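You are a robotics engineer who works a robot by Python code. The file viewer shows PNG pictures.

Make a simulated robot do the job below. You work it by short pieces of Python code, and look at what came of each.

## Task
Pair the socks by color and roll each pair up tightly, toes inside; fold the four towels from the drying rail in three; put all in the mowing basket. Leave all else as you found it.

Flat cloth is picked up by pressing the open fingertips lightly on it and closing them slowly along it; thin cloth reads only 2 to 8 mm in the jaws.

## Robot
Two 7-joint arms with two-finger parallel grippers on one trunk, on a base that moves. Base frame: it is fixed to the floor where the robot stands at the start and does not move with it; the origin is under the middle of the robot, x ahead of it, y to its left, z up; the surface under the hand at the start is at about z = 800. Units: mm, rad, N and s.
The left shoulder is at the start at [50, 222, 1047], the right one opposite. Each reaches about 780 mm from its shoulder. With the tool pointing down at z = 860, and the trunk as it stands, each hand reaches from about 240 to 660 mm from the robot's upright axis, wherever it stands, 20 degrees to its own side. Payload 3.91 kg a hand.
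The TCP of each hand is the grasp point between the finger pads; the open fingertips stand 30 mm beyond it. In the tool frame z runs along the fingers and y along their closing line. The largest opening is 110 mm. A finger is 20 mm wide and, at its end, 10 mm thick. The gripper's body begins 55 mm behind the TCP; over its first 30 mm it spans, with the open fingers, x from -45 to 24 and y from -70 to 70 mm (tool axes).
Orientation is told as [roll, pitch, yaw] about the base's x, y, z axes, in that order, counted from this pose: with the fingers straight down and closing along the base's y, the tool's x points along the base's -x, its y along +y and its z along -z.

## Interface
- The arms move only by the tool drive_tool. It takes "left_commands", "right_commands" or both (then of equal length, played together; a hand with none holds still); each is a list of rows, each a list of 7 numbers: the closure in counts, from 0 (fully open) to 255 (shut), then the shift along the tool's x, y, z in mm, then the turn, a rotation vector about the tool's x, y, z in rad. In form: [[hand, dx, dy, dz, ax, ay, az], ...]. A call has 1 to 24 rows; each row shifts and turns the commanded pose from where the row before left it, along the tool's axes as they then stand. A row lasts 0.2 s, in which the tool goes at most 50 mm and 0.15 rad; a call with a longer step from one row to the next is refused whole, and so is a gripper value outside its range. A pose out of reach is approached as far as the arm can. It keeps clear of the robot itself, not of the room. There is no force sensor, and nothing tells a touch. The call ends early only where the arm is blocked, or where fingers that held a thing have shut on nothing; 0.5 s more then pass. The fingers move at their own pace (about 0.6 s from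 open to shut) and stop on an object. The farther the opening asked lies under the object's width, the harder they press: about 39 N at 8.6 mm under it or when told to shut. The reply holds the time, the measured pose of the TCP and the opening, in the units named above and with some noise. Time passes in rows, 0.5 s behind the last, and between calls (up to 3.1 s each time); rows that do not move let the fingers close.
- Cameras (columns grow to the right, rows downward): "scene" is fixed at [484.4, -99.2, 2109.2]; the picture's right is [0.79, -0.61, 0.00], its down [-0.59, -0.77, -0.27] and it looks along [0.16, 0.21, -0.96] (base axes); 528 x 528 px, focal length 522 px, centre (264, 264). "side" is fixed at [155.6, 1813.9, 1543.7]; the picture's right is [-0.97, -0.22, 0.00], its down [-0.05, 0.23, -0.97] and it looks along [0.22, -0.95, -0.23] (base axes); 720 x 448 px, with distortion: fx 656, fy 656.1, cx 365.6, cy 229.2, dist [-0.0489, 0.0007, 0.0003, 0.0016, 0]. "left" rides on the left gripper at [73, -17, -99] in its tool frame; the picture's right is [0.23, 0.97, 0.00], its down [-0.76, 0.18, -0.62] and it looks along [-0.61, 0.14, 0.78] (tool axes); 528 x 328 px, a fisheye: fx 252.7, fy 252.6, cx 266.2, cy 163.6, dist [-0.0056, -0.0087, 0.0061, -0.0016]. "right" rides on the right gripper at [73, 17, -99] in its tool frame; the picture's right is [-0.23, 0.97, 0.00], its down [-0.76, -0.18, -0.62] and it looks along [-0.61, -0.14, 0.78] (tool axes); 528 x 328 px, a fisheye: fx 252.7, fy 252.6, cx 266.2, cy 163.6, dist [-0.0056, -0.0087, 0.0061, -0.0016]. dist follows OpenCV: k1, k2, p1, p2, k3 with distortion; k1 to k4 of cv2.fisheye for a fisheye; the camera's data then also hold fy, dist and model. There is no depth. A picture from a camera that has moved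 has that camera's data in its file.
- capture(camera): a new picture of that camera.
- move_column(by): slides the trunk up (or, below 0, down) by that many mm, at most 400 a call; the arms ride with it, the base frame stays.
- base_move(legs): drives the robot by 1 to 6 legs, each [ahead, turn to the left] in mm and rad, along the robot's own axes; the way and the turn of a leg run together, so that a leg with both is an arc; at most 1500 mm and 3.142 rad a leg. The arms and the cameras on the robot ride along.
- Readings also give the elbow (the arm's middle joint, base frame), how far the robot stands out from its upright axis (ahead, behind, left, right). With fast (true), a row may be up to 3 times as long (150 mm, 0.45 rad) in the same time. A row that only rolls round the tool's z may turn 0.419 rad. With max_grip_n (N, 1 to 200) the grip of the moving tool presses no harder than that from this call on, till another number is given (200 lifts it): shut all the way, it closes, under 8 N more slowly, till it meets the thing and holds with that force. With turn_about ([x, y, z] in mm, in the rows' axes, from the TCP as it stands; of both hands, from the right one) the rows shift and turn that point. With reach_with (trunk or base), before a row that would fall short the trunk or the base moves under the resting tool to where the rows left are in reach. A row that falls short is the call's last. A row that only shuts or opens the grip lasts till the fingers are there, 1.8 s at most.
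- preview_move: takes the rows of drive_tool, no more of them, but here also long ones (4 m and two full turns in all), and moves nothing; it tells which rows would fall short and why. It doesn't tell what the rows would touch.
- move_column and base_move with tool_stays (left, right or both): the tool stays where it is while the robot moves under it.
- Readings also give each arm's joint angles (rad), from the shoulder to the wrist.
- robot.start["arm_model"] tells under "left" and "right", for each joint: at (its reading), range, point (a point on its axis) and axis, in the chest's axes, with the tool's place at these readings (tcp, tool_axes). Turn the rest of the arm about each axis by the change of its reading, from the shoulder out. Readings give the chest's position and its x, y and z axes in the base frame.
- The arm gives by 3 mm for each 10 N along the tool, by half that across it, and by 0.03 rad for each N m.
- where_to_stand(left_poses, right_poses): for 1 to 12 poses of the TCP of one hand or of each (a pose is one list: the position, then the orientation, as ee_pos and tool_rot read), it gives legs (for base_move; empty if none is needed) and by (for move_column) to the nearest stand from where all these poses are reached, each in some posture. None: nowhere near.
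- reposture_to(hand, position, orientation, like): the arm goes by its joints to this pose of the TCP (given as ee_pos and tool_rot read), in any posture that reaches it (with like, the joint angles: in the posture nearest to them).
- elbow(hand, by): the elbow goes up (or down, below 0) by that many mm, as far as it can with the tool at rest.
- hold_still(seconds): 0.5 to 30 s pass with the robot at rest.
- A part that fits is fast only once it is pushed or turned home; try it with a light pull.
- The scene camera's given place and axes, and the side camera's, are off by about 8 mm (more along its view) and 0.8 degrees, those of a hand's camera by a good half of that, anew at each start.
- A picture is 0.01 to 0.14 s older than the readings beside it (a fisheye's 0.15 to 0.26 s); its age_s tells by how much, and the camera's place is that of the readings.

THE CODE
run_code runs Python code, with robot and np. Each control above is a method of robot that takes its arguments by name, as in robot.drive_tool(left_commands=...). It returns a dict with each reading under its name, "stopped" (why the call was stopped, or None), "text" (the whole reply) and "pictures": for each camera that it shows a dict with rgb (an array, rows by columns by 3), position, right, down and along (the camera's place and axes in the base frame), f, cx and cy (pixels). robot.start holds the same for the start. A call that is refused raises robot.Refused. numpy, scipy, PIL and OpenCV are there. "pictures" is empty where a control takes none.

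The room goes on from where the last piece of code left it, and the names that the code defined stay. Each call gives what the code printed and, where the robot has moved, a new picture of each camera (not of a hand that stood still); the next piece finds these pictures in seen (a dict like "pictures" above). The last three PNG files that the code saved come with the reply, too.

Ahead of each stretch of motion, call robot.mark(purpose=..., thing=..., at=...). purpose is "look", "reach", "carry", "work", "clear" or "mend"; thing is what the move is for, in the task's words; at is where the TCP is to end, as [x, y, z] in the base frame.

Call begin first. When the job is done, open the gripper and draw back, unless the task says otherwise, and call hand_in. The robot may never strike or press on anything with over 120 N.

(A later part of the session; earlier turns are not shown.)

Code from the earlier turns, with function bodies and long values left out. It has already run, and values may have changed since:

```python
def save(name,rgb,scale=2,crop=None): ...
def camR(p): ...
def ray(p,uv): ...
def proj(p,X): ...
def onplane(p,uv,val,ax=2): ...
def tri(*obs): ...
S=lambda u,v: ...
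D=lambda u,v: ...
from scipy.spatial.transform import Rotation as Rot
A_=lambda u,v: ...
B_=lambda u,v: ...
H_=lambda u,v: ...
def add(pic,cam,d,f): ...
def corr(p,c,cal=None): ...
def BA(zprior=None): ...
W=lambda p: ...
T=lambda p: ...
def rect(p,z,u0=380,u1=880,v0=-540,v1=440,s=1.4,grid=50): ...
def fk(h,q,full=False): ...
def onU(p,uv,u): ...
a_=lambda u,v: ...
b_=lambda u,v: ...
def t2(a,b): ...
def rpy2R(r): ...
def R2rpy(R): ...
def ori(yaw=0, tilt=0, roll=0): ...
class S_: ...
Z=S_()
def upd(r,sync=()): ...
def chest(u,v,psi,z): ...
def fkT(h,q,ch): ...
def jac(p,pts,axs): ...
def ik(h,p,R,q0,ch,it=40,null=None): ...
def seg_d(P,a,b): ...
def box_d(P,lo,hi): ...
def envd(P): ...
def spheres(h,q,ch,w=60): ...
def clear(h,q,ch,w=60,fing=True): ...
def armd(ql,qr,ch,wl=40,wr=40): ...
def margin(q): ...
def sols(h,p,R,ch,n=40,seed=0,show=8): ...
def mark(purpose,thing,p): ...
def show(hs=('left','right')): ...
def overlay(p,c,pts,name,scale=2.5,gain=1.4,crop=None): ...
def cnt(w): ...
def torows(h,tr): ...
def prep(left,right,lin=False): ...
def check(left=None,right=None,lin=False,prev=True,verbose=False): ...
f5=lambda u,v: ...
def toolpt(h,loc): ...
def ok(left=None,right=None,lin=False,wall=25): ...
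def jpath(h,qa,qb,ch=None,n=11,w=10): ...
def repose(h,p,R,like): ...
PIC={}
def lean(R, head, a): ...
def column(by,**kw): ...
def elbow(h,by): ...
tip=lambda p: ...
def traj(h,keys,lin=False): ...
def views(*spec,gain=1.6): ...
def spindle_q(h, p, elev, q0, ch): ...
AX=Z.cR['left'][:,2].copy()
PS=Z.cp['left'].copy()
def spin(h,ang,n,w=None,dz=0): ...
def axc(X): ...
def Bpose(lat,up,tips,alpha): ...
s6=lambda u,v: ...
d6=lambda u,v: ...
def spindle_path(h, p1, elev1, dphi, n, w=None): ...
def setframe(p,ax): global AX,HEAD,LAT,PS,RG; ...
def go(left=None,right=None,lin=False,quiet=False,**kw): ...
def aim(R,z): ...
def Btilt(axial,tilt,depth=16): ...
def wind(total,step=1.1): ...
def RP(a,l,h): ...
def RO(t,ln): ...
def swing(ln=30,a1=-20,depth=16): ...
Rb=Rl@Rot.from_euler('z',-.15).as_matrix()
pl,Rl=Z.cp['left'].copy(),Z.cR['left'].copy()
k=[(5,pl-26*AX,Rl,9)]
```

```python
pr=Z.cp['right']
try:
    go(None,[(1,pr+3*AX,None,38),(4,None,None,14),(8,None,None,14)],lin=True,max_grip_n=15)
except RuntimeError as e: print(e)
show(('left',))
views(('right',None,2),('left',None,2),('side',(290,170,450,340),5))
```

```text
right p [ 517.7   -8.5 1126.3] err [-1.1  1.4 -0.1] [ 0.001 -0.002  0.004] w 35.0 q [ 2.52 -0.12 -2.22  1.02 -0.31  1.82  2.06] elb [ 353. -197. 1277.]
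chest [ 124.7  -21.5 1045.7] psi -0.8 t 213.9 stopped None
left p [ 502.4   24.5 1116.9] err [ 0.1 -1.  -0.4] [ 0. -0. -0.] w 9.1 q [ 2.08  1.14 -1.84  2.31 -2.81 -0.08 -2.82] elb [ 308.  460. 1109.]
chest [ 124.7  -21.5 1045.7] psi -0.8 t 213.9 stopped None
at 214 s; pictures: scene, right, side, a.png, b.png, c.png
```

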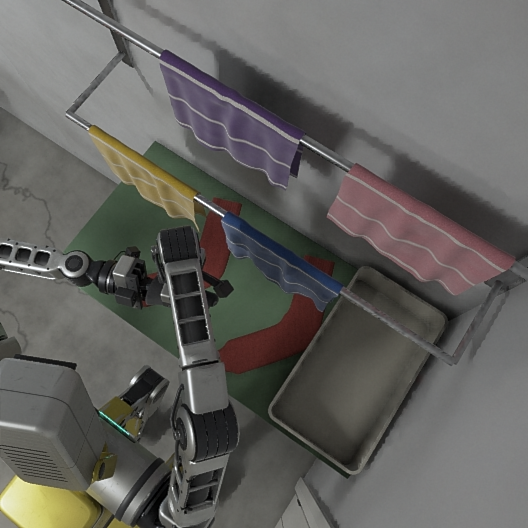

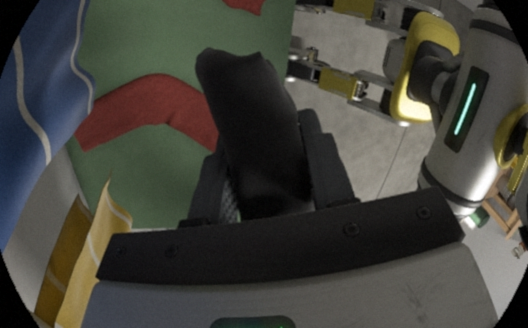

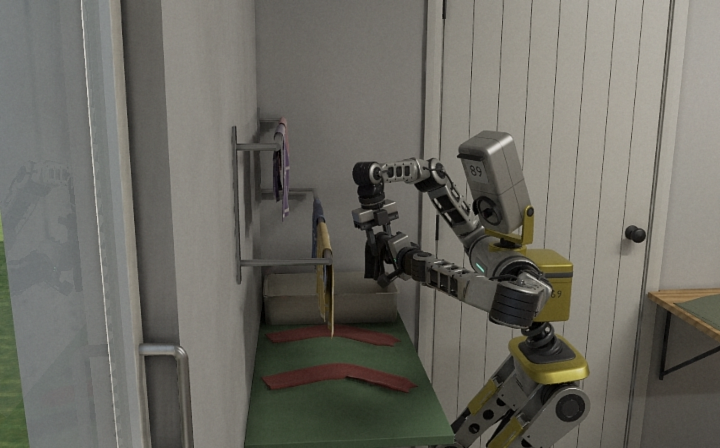

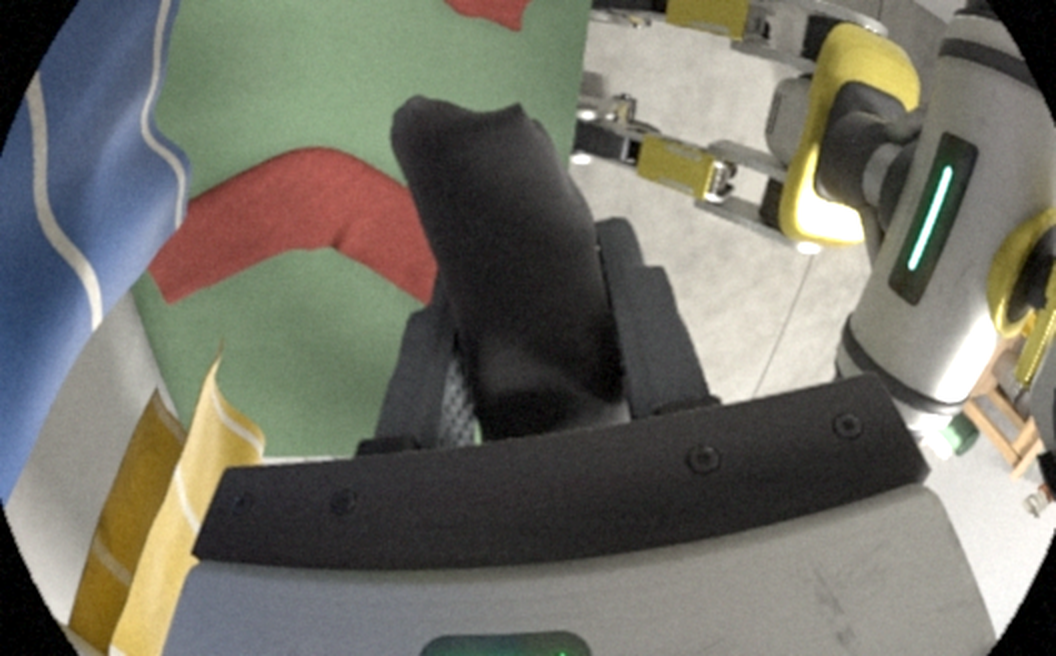

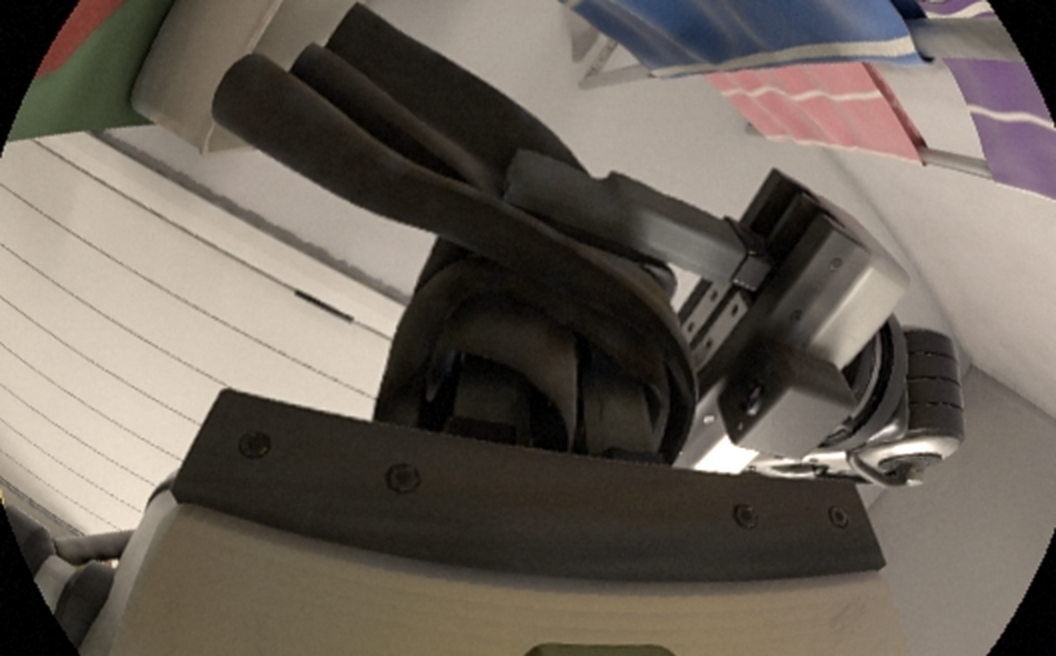

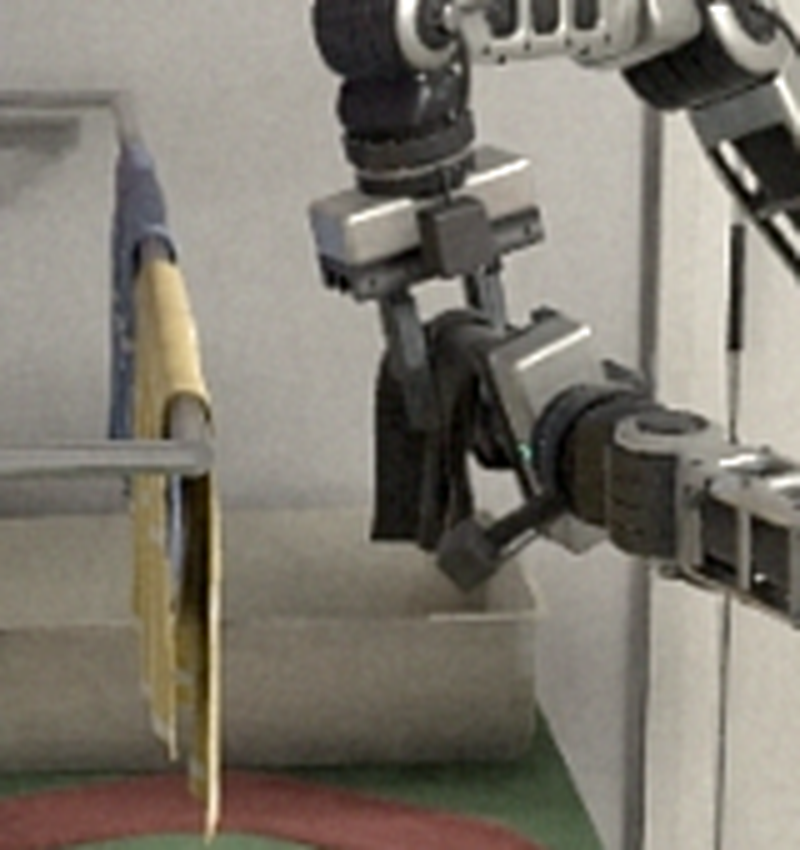

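```python
pl,Rl=Z.cp['left'].copy(),Z.cR['left'].copy()
try:
    go([(4,pl-14*AX,Rl,9),(6,None,None,9)],None,lin=True)
except RuntimeError as e: print(e)
show(('right',))
views(('right',None,2),('left',None,2),('side',(290,170,450,340),5))
```

```text
left p [ 497.5   38.9 1117.1] err [-0.2  0.2 -0.2] [-0.002  0.002 -0.002] w 8.7 q [ 2.15  1.2  -1.92  2.33 -2.83 -0.13 -2.8 ] elb [ 291.  469. 1109.]
chest [ 124.9  -21.4 1045.7] psi -0.8 t 215.7 stopped None
right p [ 519.5  -10.3 1126.3] err [ 0.8 -0.4 -0.1] [ 0. -0.  0.] w 16.3 q [ 2.52 -0.11 -2.23  1.02 -0.32  1.82  2.06] elb [ 355. -198. 1277.]
chest [ 124.9  -21.4 1045.7] psi -0.8 t 215.7 stopped None
at 218 s; pictures: scene, right, left, side, a.png, b.png, c.png
```

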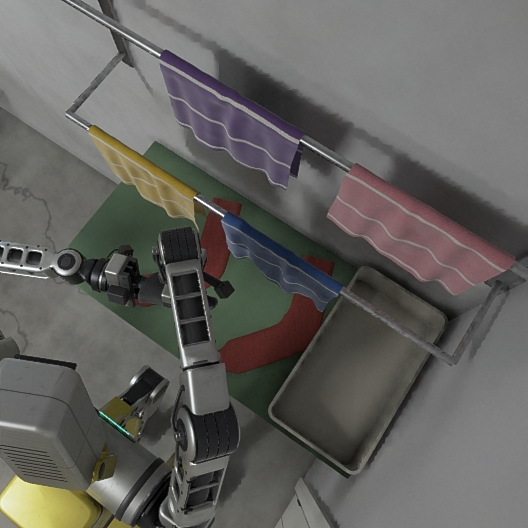

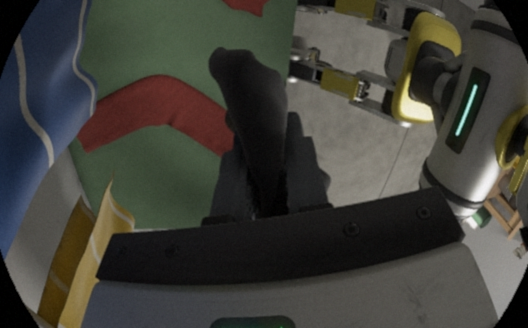

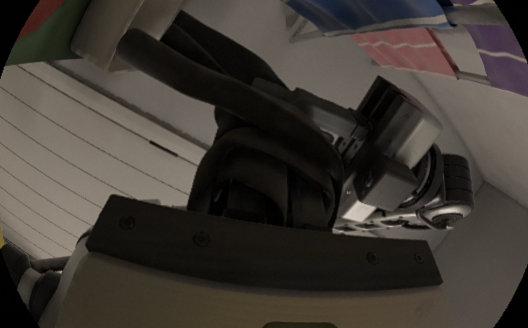

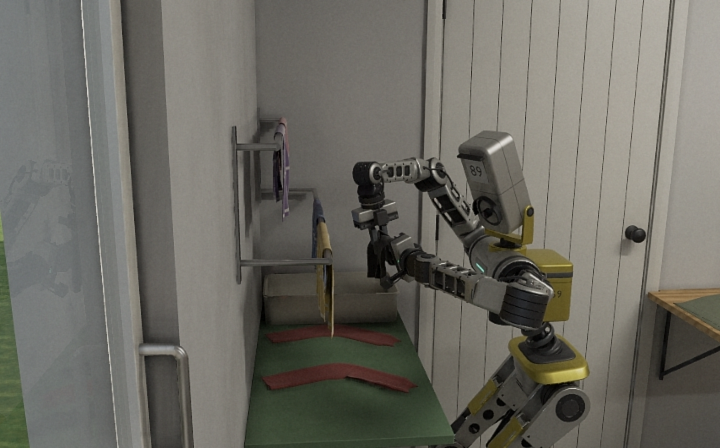

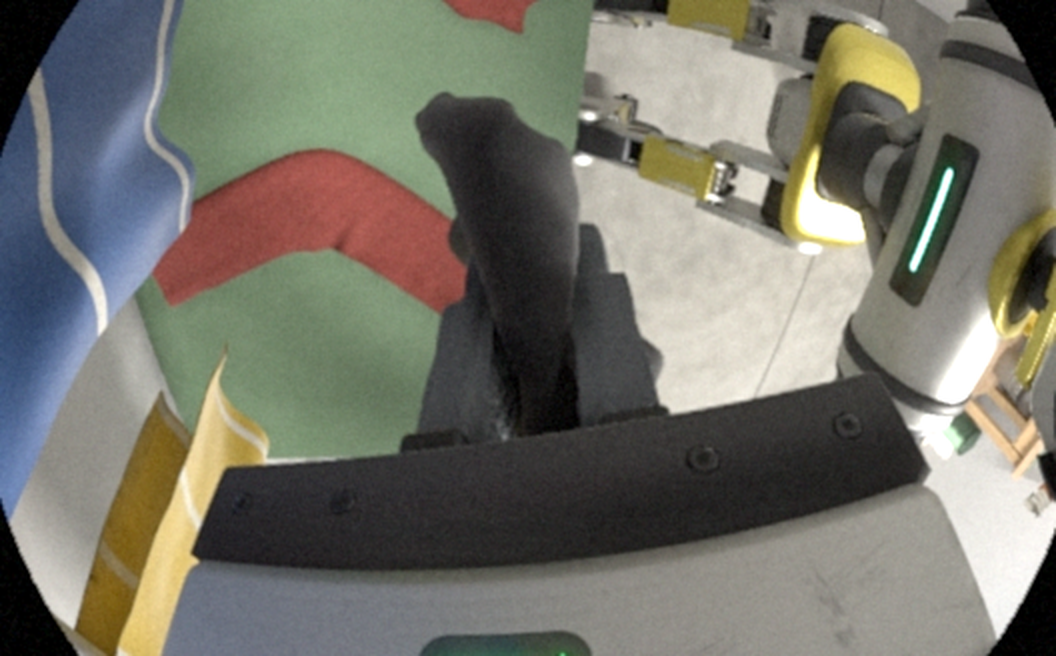

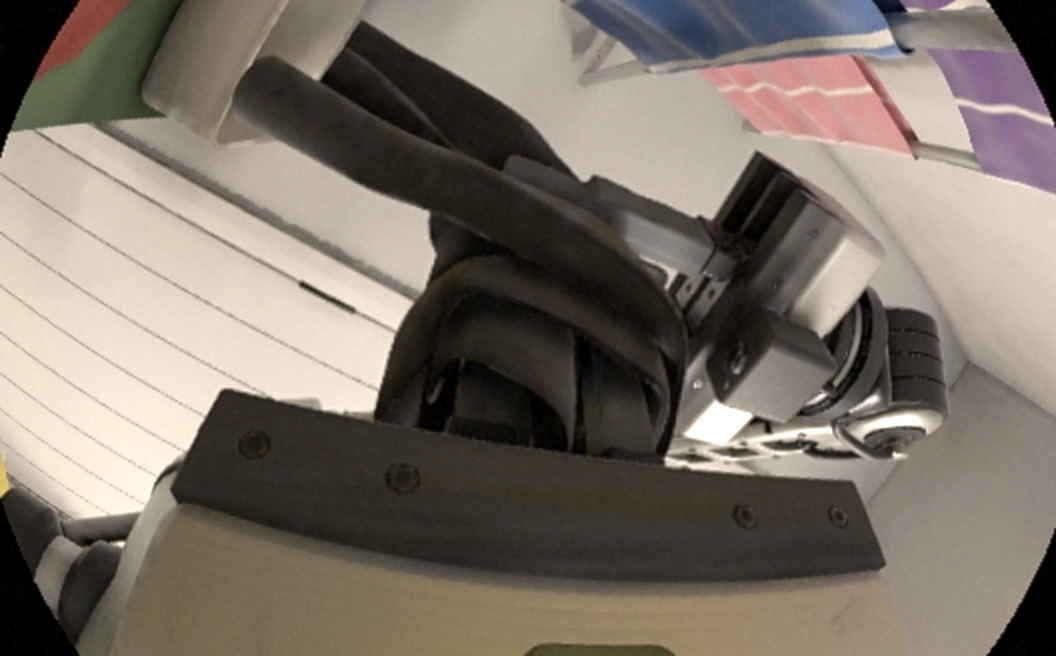

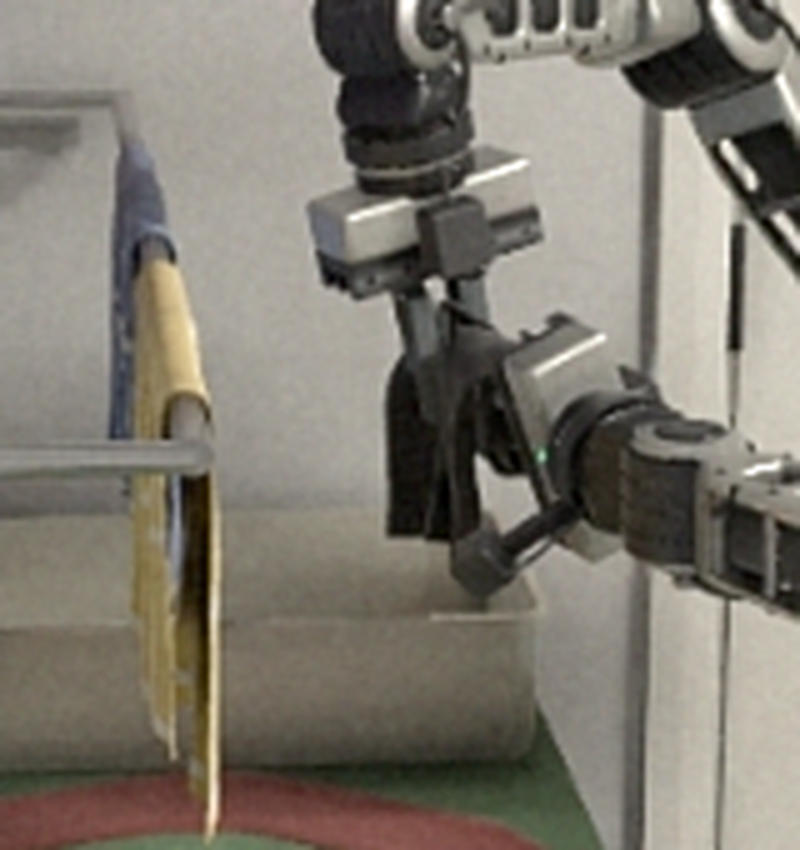

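```python
pl,Rl=Z.cp['left'].copy(),Z.cR['left'].copy()
rz=lambda R,a:R@Rot.from_euler('z',a).as_matrix()
k=[(3,pl-2*AX,rz(Rl,-.42),8.5),(6,pl-12*AX,rz(Rl,-.1),8.5),(9,pl-22*AX,rz(Rl,-.42),8.5)]
check(k,None,lin=True)
try:
    go(k,None,lin=True)
except RuntimeError as e: print(e)
show(('right',))
views(('scene',(90,230,250,350),6),('left',None,2),('side',(290,170,450,340),5))
```

```text
left n 9 step 3 mm 0.140 rad ikerr 0.0 marg 0.05 q [ 2.37  1.26 -2.15  2.35 -2.73 -0.21 -2.47] elb [ 265.  477. 1115.] {}
arm-arm 16
every row is in reach
!! ['stopped in row 8 (right hand): the held thing left the tool; the commanded pose is now the measured one']
left p [ 492.6   54.  1117.5] err [ 2.1 -5.5  0.2] [ 0.06  -0.161  0.   ] w 9.1 q [ 2.3   1.24 -2.07  2.34 -2.79 -0.19 -2.58] elb [ 272.  475. 1113.]
right p [ 518.2  -10.2 1126.1] err [-0.5 -0.4 -0.3] [ 0.002 -0.006 -0.001] w 13.3 q [ 2.52 -0.11 -2.22  1.03 -0.32  1.82  2.06] elb [ 354. -198. 1278.]
chest [ 124.8  -21.5 1045.7] psi -0.8 t 223.5 stopped stopped in row 8 (right hand): the held thing left the tool; the commanded pose is now the measured one
stopped: stopped in row 8 (right hand): the held thing left the tool; the commanded pose is now the measured one
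right p [ 518.2  -10.2 1126.1] err [-0.5 -0.4 -0.3] [ 0.002 -0.006 -0.001] w 13.3 q [ 2.52 -0.11 -2.22  1.03 -0.32  1.82  2.06] elb [ 354. -198. 1278.]
chest [ 124.8  -21.5 1045.7] psi -0.8 t 223.5 stopped stopped in row 8 (right hand): the held thing left the tool; the commanded pose is now the measured one
at 224 s; pictures: scene, left, side, a.png, b.png, c.png
```

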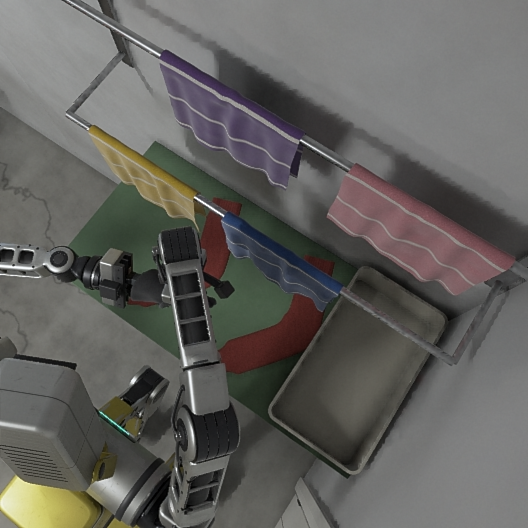

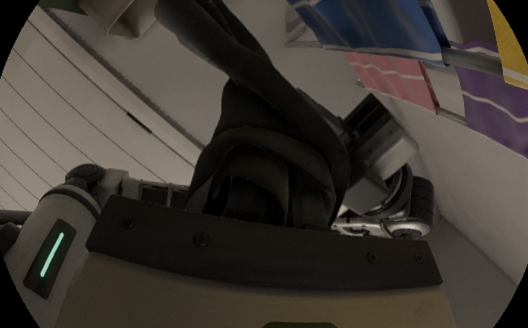

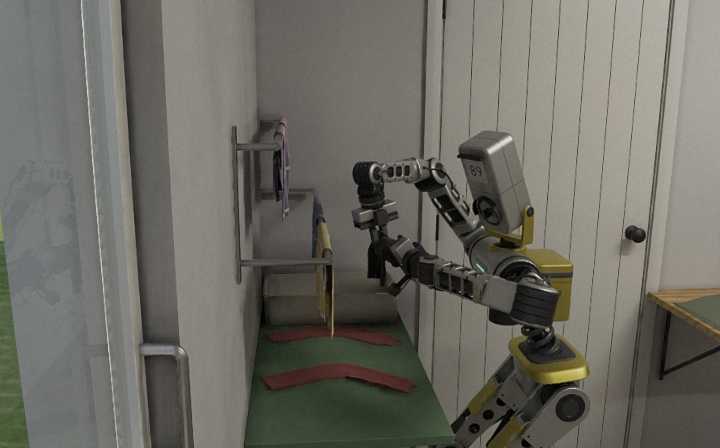

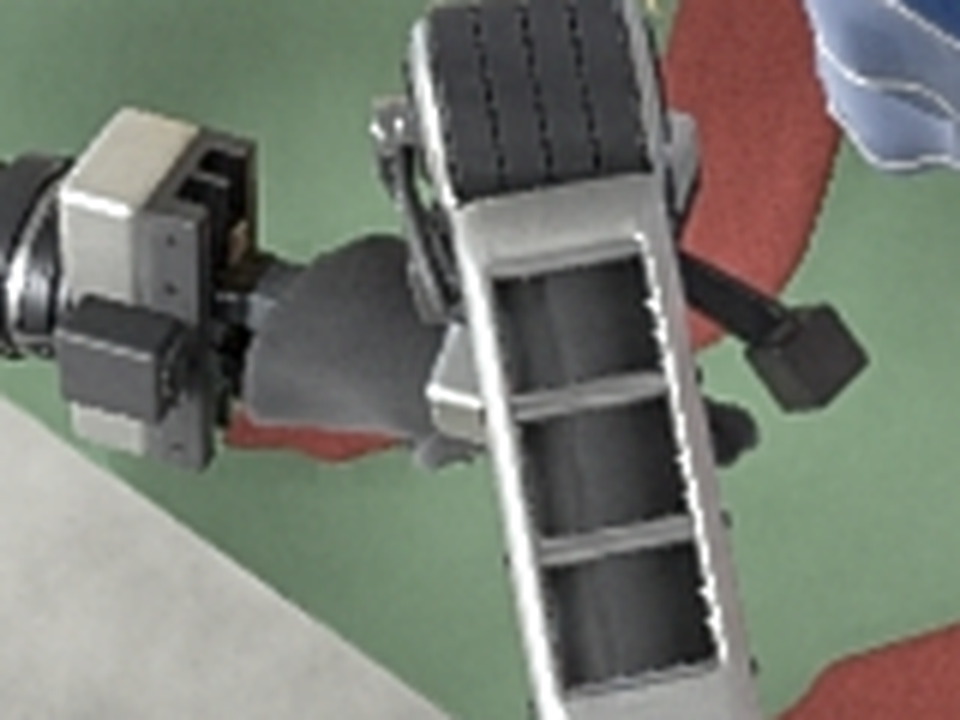

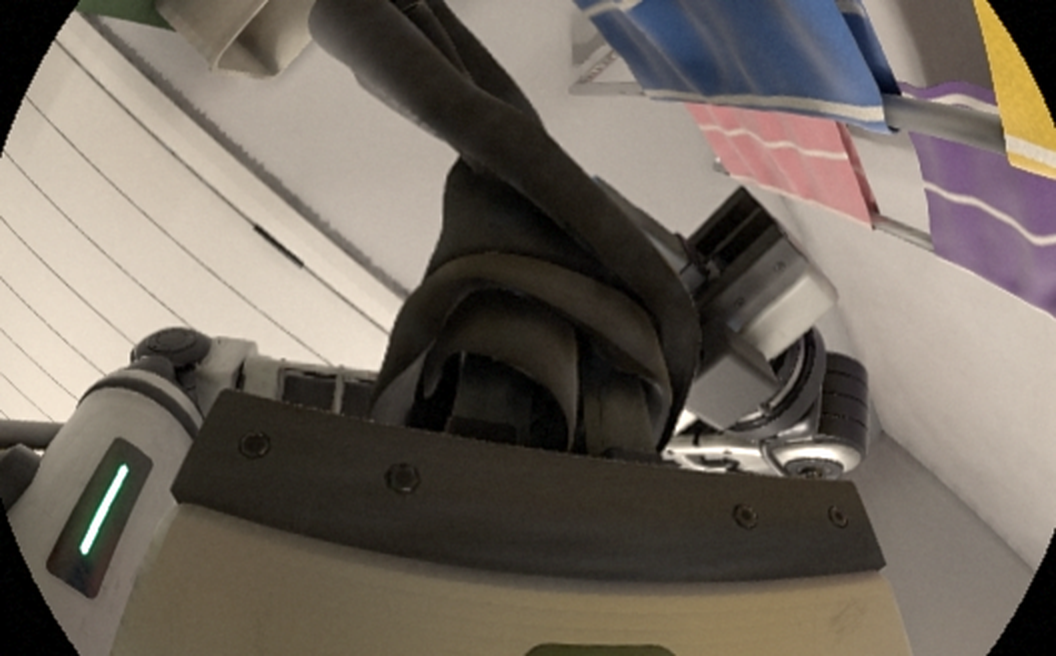

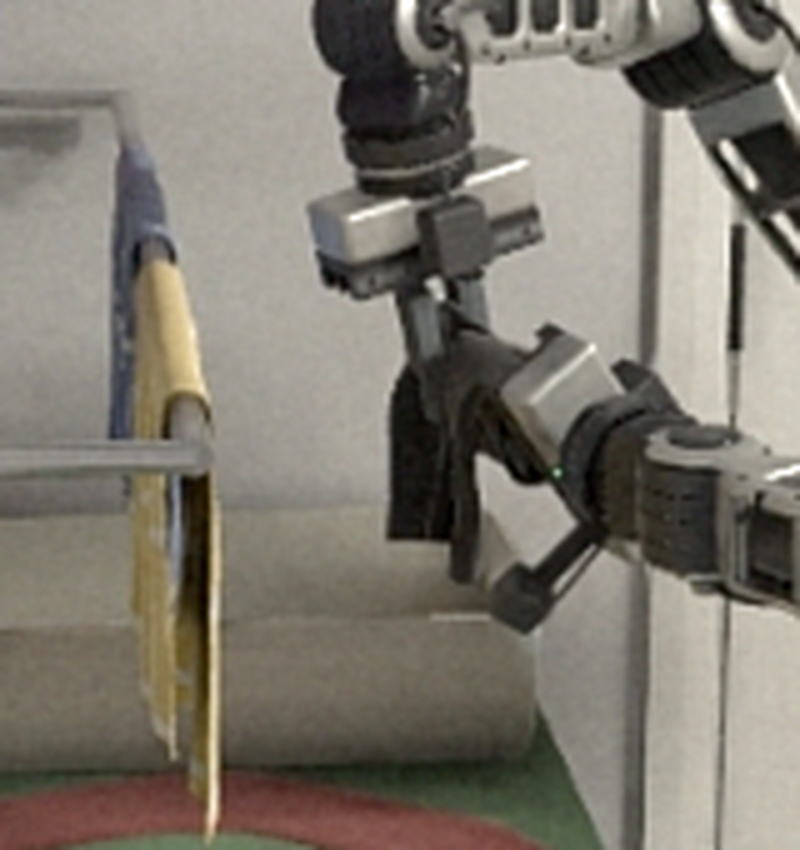

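```python
upd(Z.r,('left','right'))
print(axc(Z.cp['left']+30*AX), axc(Z.cp['right']))
R_w=Rl.copy()   # roll angle before the twisting
mark('mend','black sock roll',PS-30*AX)
p1=PS-40*AX+np.array([0,0,1.5]); p2=PS-31*AX+np.array([0,0,1.5])
try:
    go([(3,p1,R_w,8.5),(6,p2,R_w,8.5),(7,None,None,8.5)],[(3,None,None,14),(4,None,None,21),(7,None,None,21)],lin=True)
except RuntimeError as e: print(e)
views(('right',None,2),('left',None,2),('side',(290,170,450,340),5))
```

```text
[-57.   1.   2.] [-18.   4.  11.]
left p [ 499.9   31.1 1117. ] err [-0.4  1.6  0.1] [ 0.    -0.003 -0.002] w 8.7 q [ 2.09  1.17 -1.86  2.32 -2.84 -0.1  -2.8 ] elb [ 300.  464. 1108.]
right p [ 519.1  -12.5 1126.1] err [ 0.9 -2.2  0. ] [-0.006 -0.002 -0.002] w 21.3 q [ 2.52 -0.11 -2.23  1.03 -0.32  1.82  2.06] elb [ 353. -199. 1278.]
chest [ 124.8  -21.5 1045.7] psi -0.8 t 225.1 stopped None
at 226 s; pictures: scene, right, left, side, a.png, b.png, c.png
```

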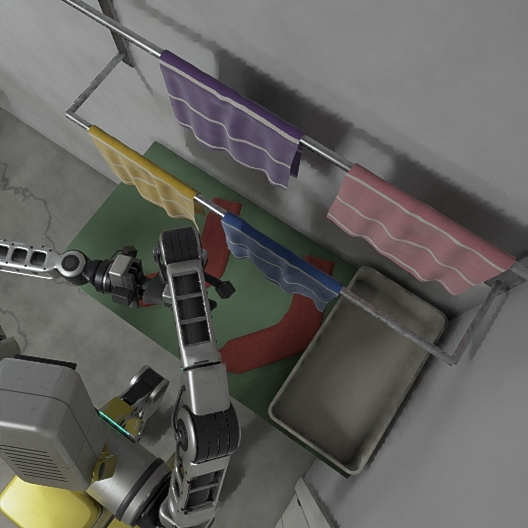

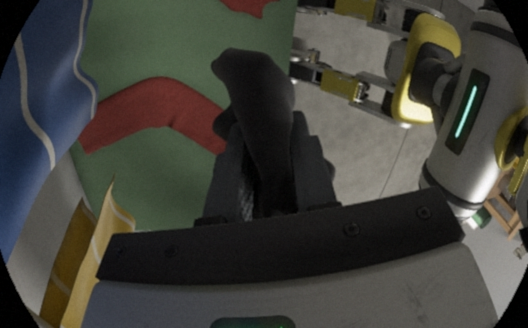

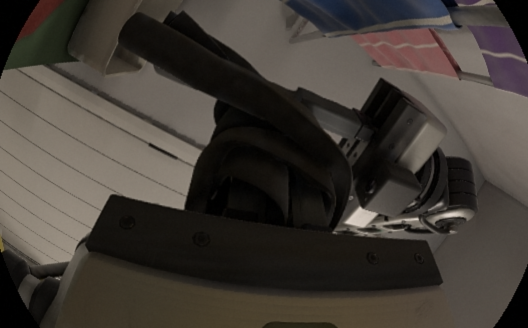

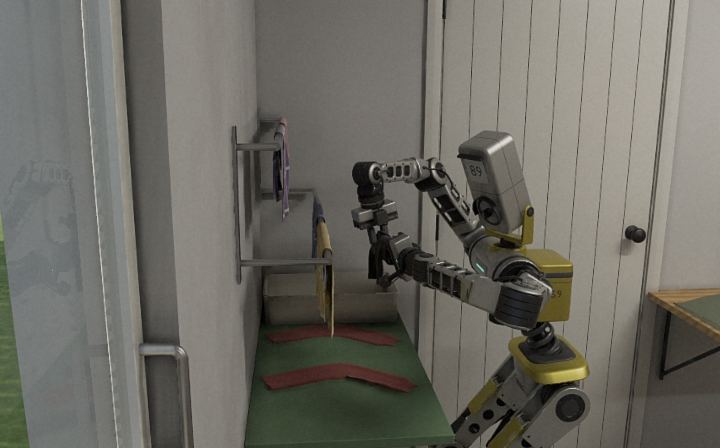

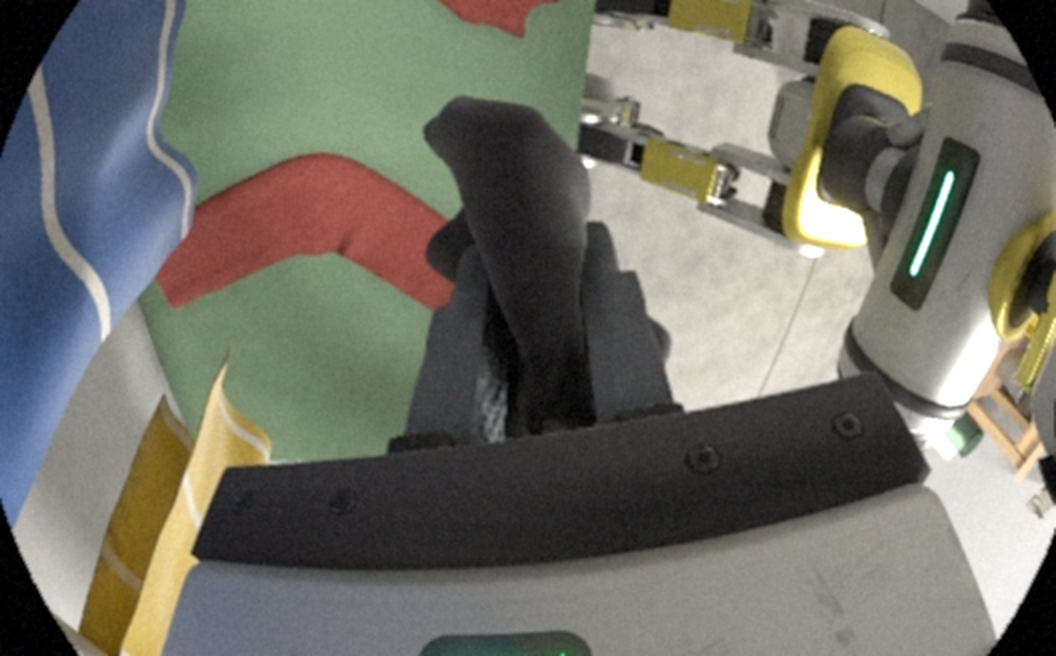

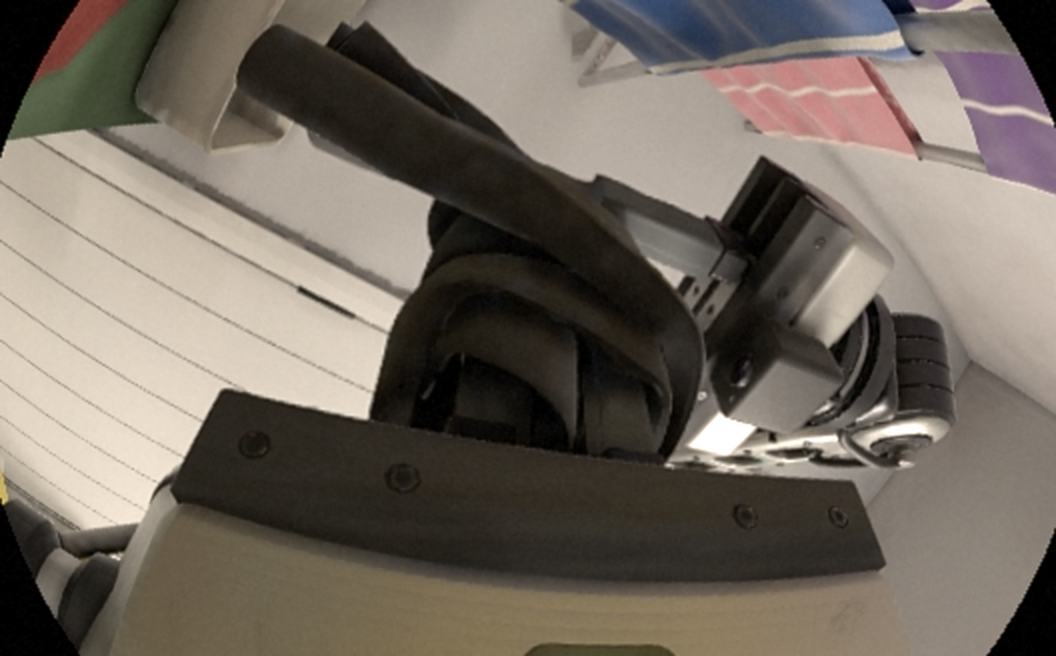

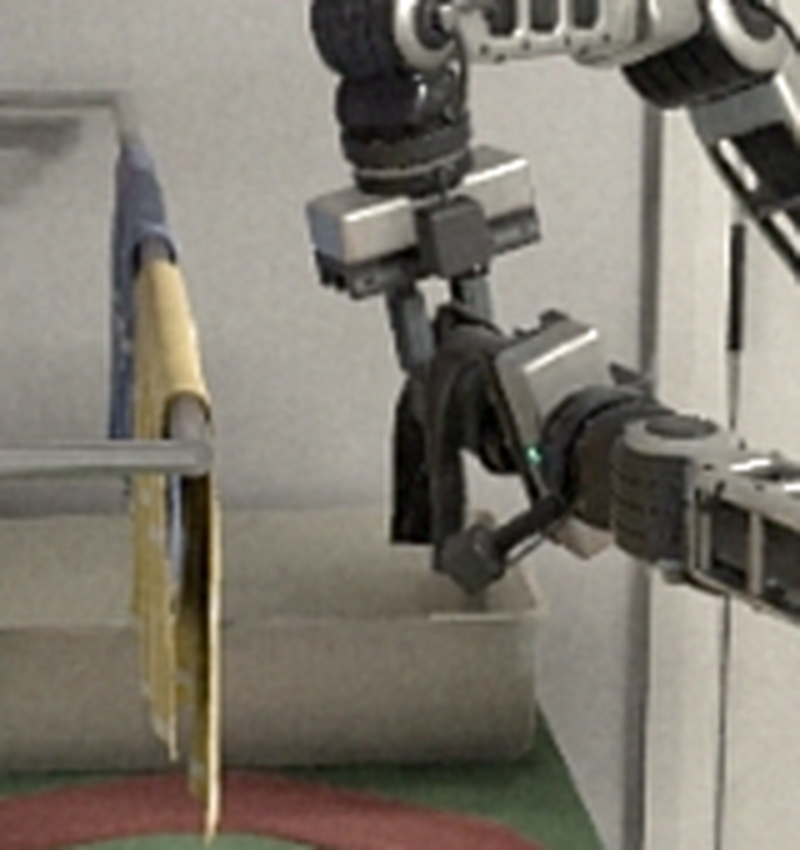

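```python
p2=PS-28*AX+np.array([0,0,1.5])
try:
    go([(2,p2,R_w,8.5),(5,None,None,19),(7,None,None,19)],[(2,None,None,42),(7,None,None,42)],lin=True)
except RuntimeError as e: print(e)
views(('right',None,2),('left',None,2),('side',(290,170,450,340),5))
```

```text
left p [ 501.3   26.8 1116.7] err [ 0.   0.2 -0.2] [-0.001 -0.002 -0.003] w 17.5 q [ 2.08  1.15 -1.84  2.32 -2.84 -0.09 -2.8 ] elb [ 306.  462. 1108.]
right p [ 517.6  -10.1 1126. ] err [-0.6  0.1 -0.1] [ 0.002  0.003 -0.001] w 41.4 q [ 2.52 -0.11 -2.22  1.03 -0.31  1.81  2.06] elb [ 353. -199. 1278.]
chest [ 124.7  -21.5 1045.7] psi -0.8 t 227.2 stopped None
at 229 s; pictures: scene, right, left, side, a.png, b.png, c.png
```

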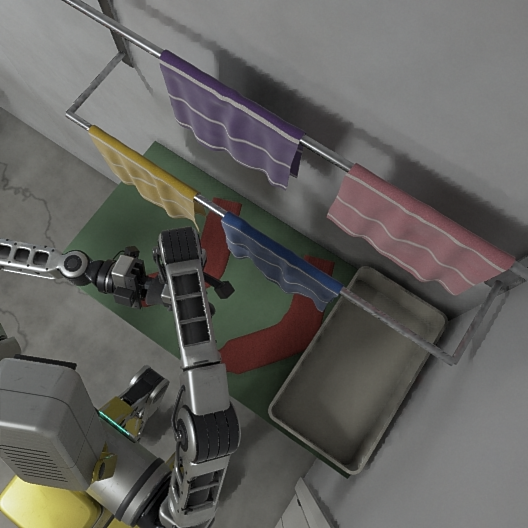

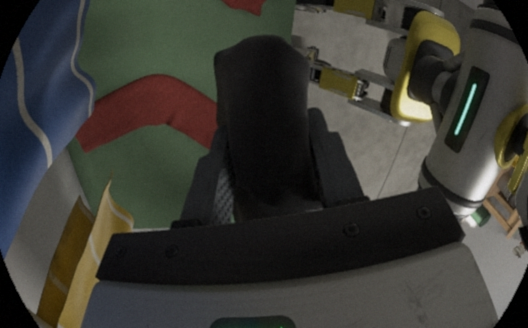

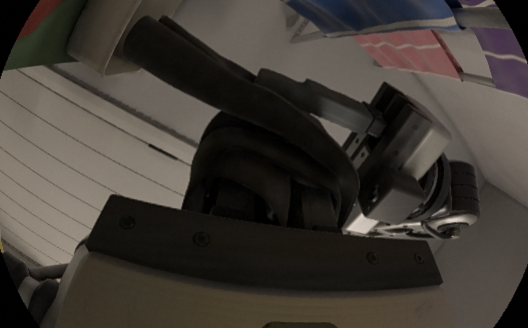

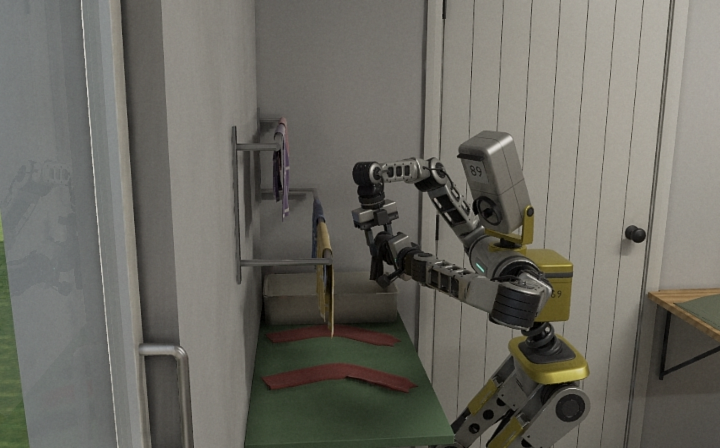

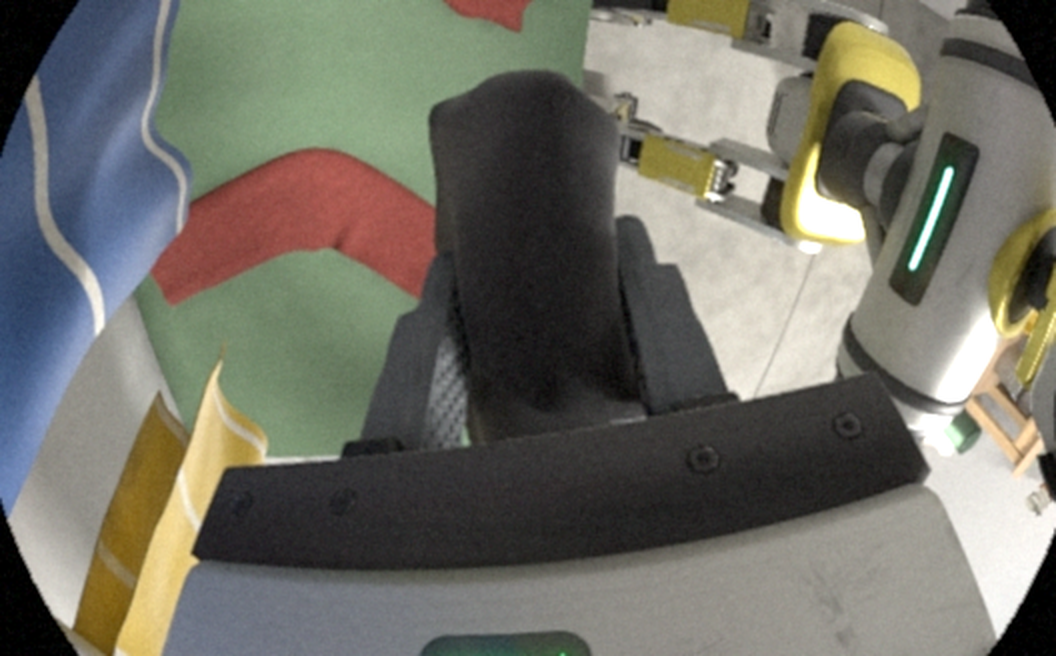

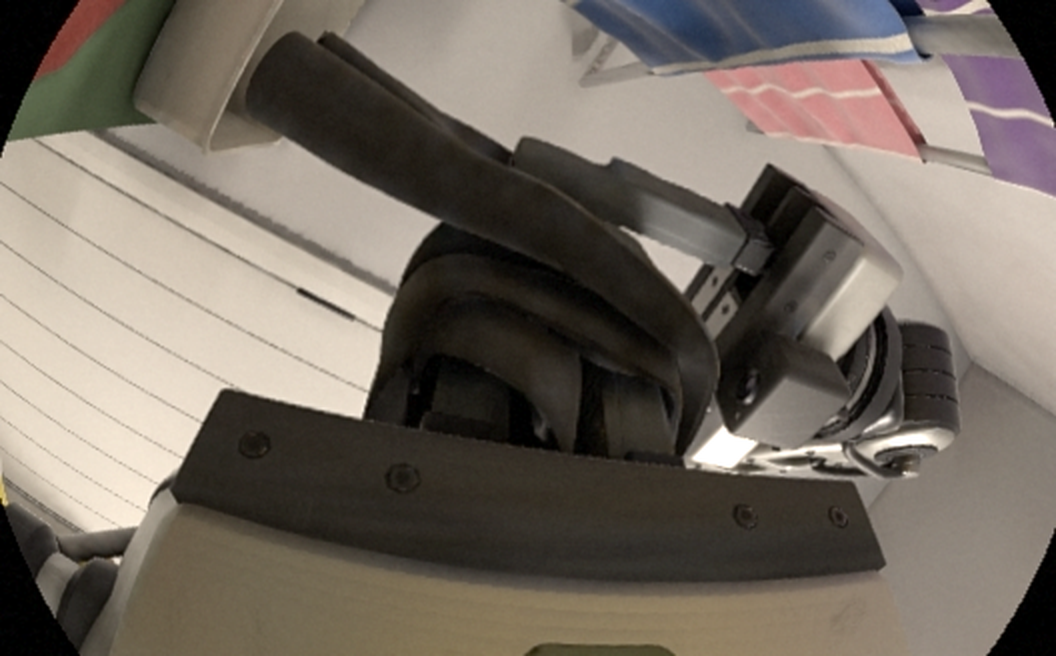

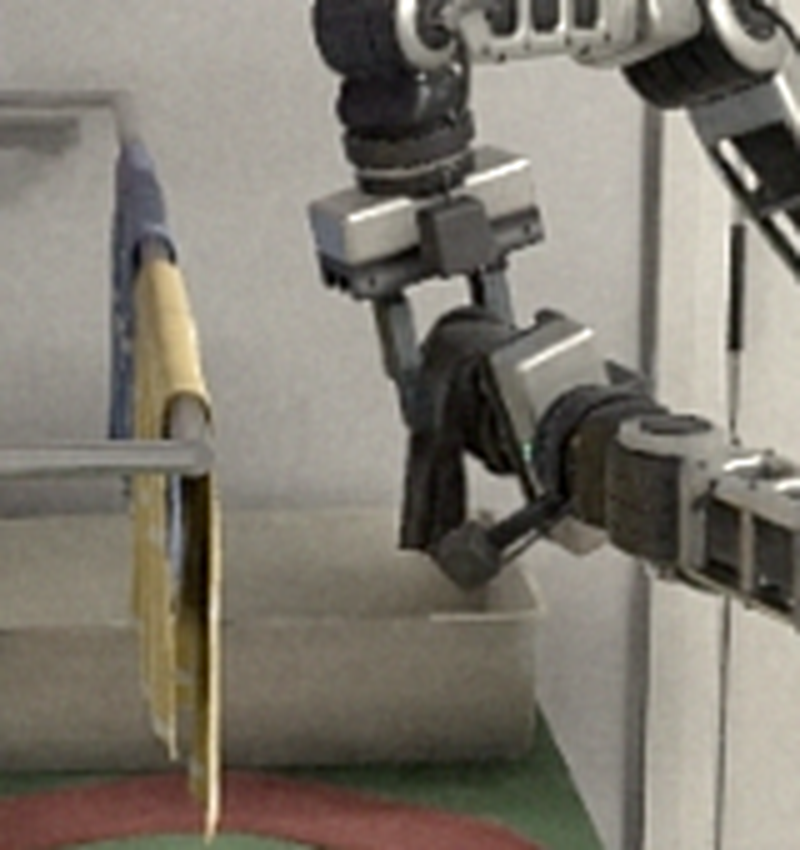

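```python
mark('clear','black sock roll',PS-120*AX)
p2=Z.cp['left'].copy()
go([(2,None,None,8),(3,None,None,8)],None,lin=True,quiet=True)
try:
    go(None,[(3,None,None,0),(5,None,None,0)],lin=True,max_grip_n=25)
    go([(5,p2-18*AX,None,8),(7,None,None,8)],None,lin=True)
except RuntimeError as e: print(e)
show(('right',))
views(('right',None,2),('left',None,2),('scene',(90,230,250,350),6))
```

```text
right p [ 517.9  -10.2 1125.7] err [-0.3  0.  -0.4] [0.001 0.004 0.003] w 30.0 q [ 2.52 -0.11 -2.22  1.03 -0.32  1.82  2.06] elb [ 353. -199. 1278.]
chest [ 124.7  -21.5 1045.7] psi -0.8 t 232.6 stopped None
left p [ 495.2   42.9 1117.1] err [-0.2 -0.8  0.2] [-0.002 -0.001 -0.003] w 8.4 q [ 2.16  1.21 -1.93  2.34 -2.86 -0.14 -2.77] elb [ 287.  471. 1107.]
chest [ 124.7  -21.5 1045.7] psi -0.8 t 234.2 stopped None
right p [ 518.5   -9.7 1126.2] err [0.3 0.5 0.1] [0.002 0.001 0.003] w 8.4 q [ 2.52 -0.11 -2.22  1.03 -0.32  1.82  2.06] elb [ 354. -198. 1278.]
chest [ 124.7  -21.5 1045.7] psi -0.8 t 234.2 stopped None
at 235 s; pictures: scene, right, left, side, a.png, b.png, c.png
```

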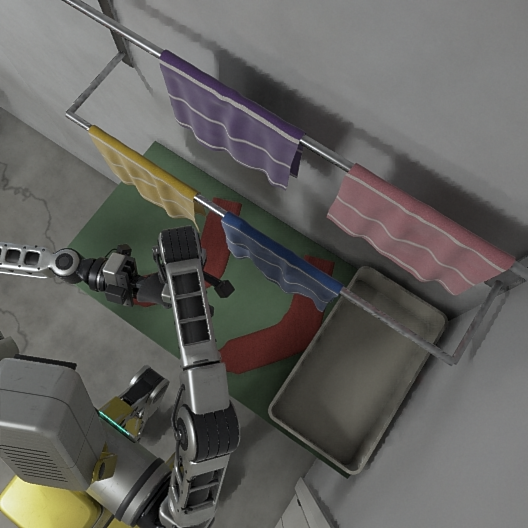

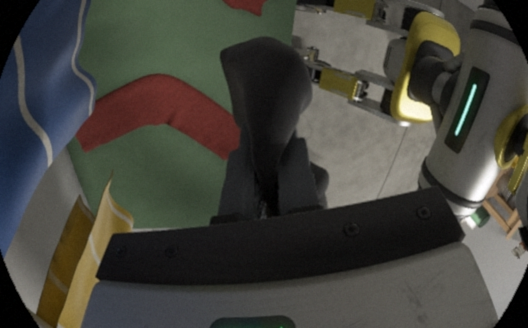

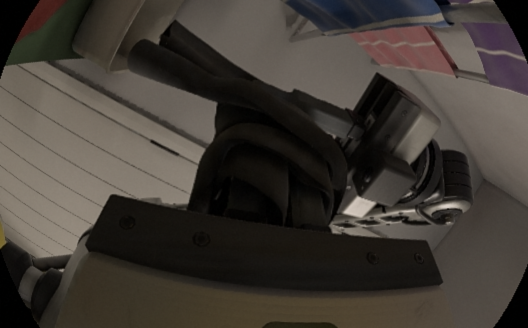

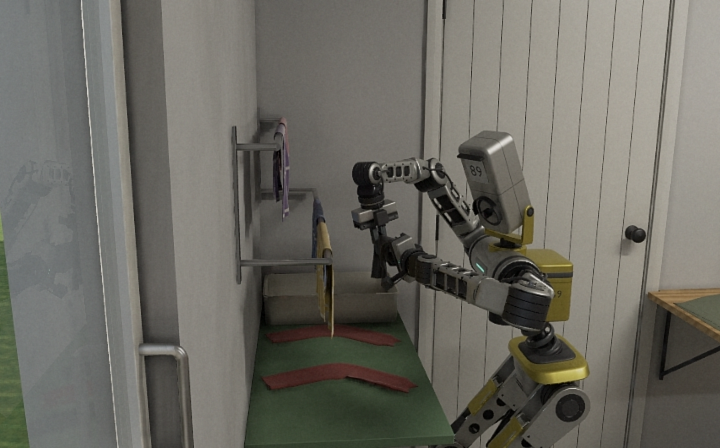

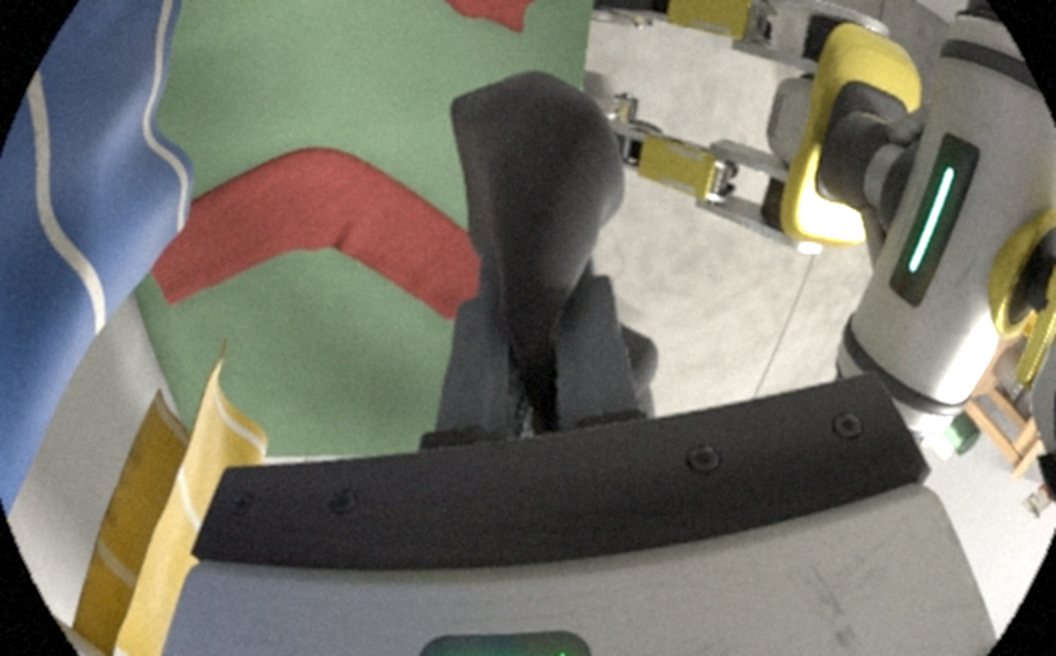

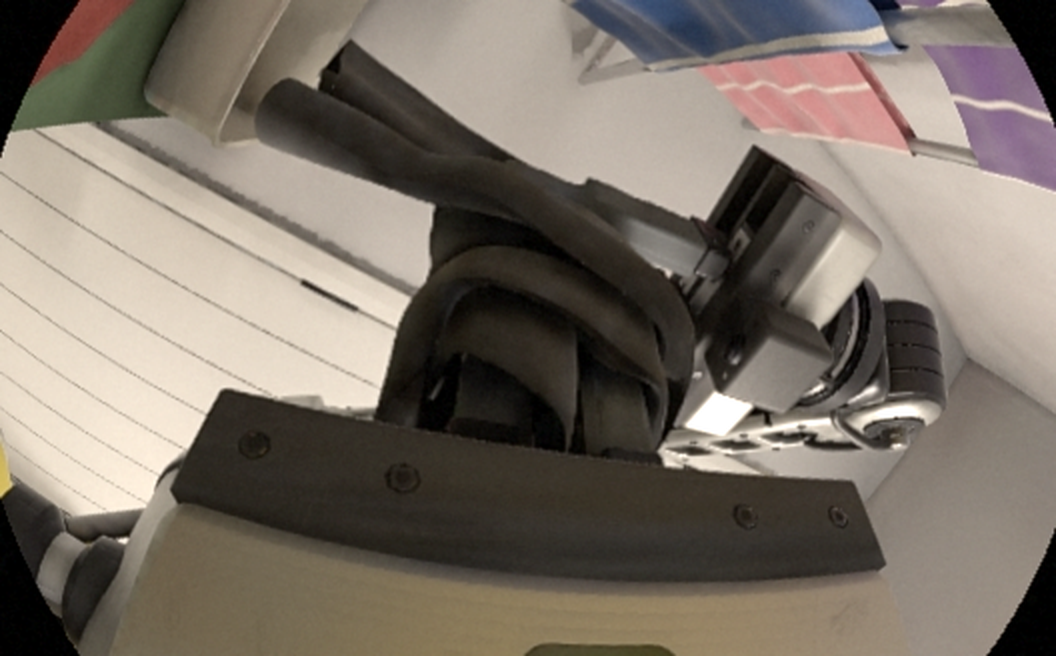

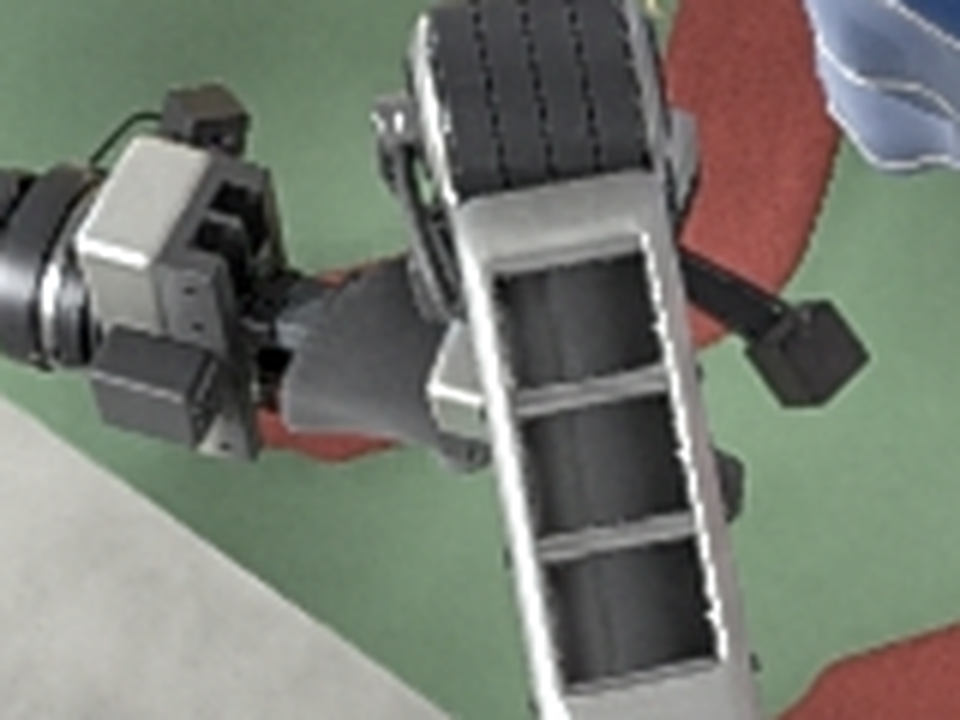

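```python
def grab(c,g=1.9):
    p=robot.capture(camera=c)['pictures'][c]; PIC[c]=p
    return np.clip(255*(p['rgb']/255.*g)**.75,0,255).astype(np.uint8)
ims=[grab('left')[0:260,130:400]]
for i in range(2):
    try: go([(3,Z.cp['left']-9*AX,None,8),(4,None,None,8)],None,lin=True,quiet=True)
    except RuntimeError as e: print(e); break
    print(axc(Z.p['left']+30*AX),(Z.p['left']-Z.cp['left']).round(1),(Z.p['right']-Z.cp['right']).round(1),Z.w)
    ims.append(grab('left')[0:260,130:400])
save('a.png',np.hstack(ims),2)
save('b.png',grab('scene',1.5),6,(80,230,240,350))
save('c.png',grab('right',1.5),2)
```

```text
[-54.  -0.   2.] [-0.1 -0.9  0.4] [0.2 0.8 0.1] {'left': 8.7, 'right': 8.4}
[-63.   0.   2.] [ 0.3 -0.5  0.2] [ 0.1  0.2 -0.1] {'left': 8.4, 'right': 8.0}
at 239 s; pictures: scene, left, side, a.png, b.png, c.png
```

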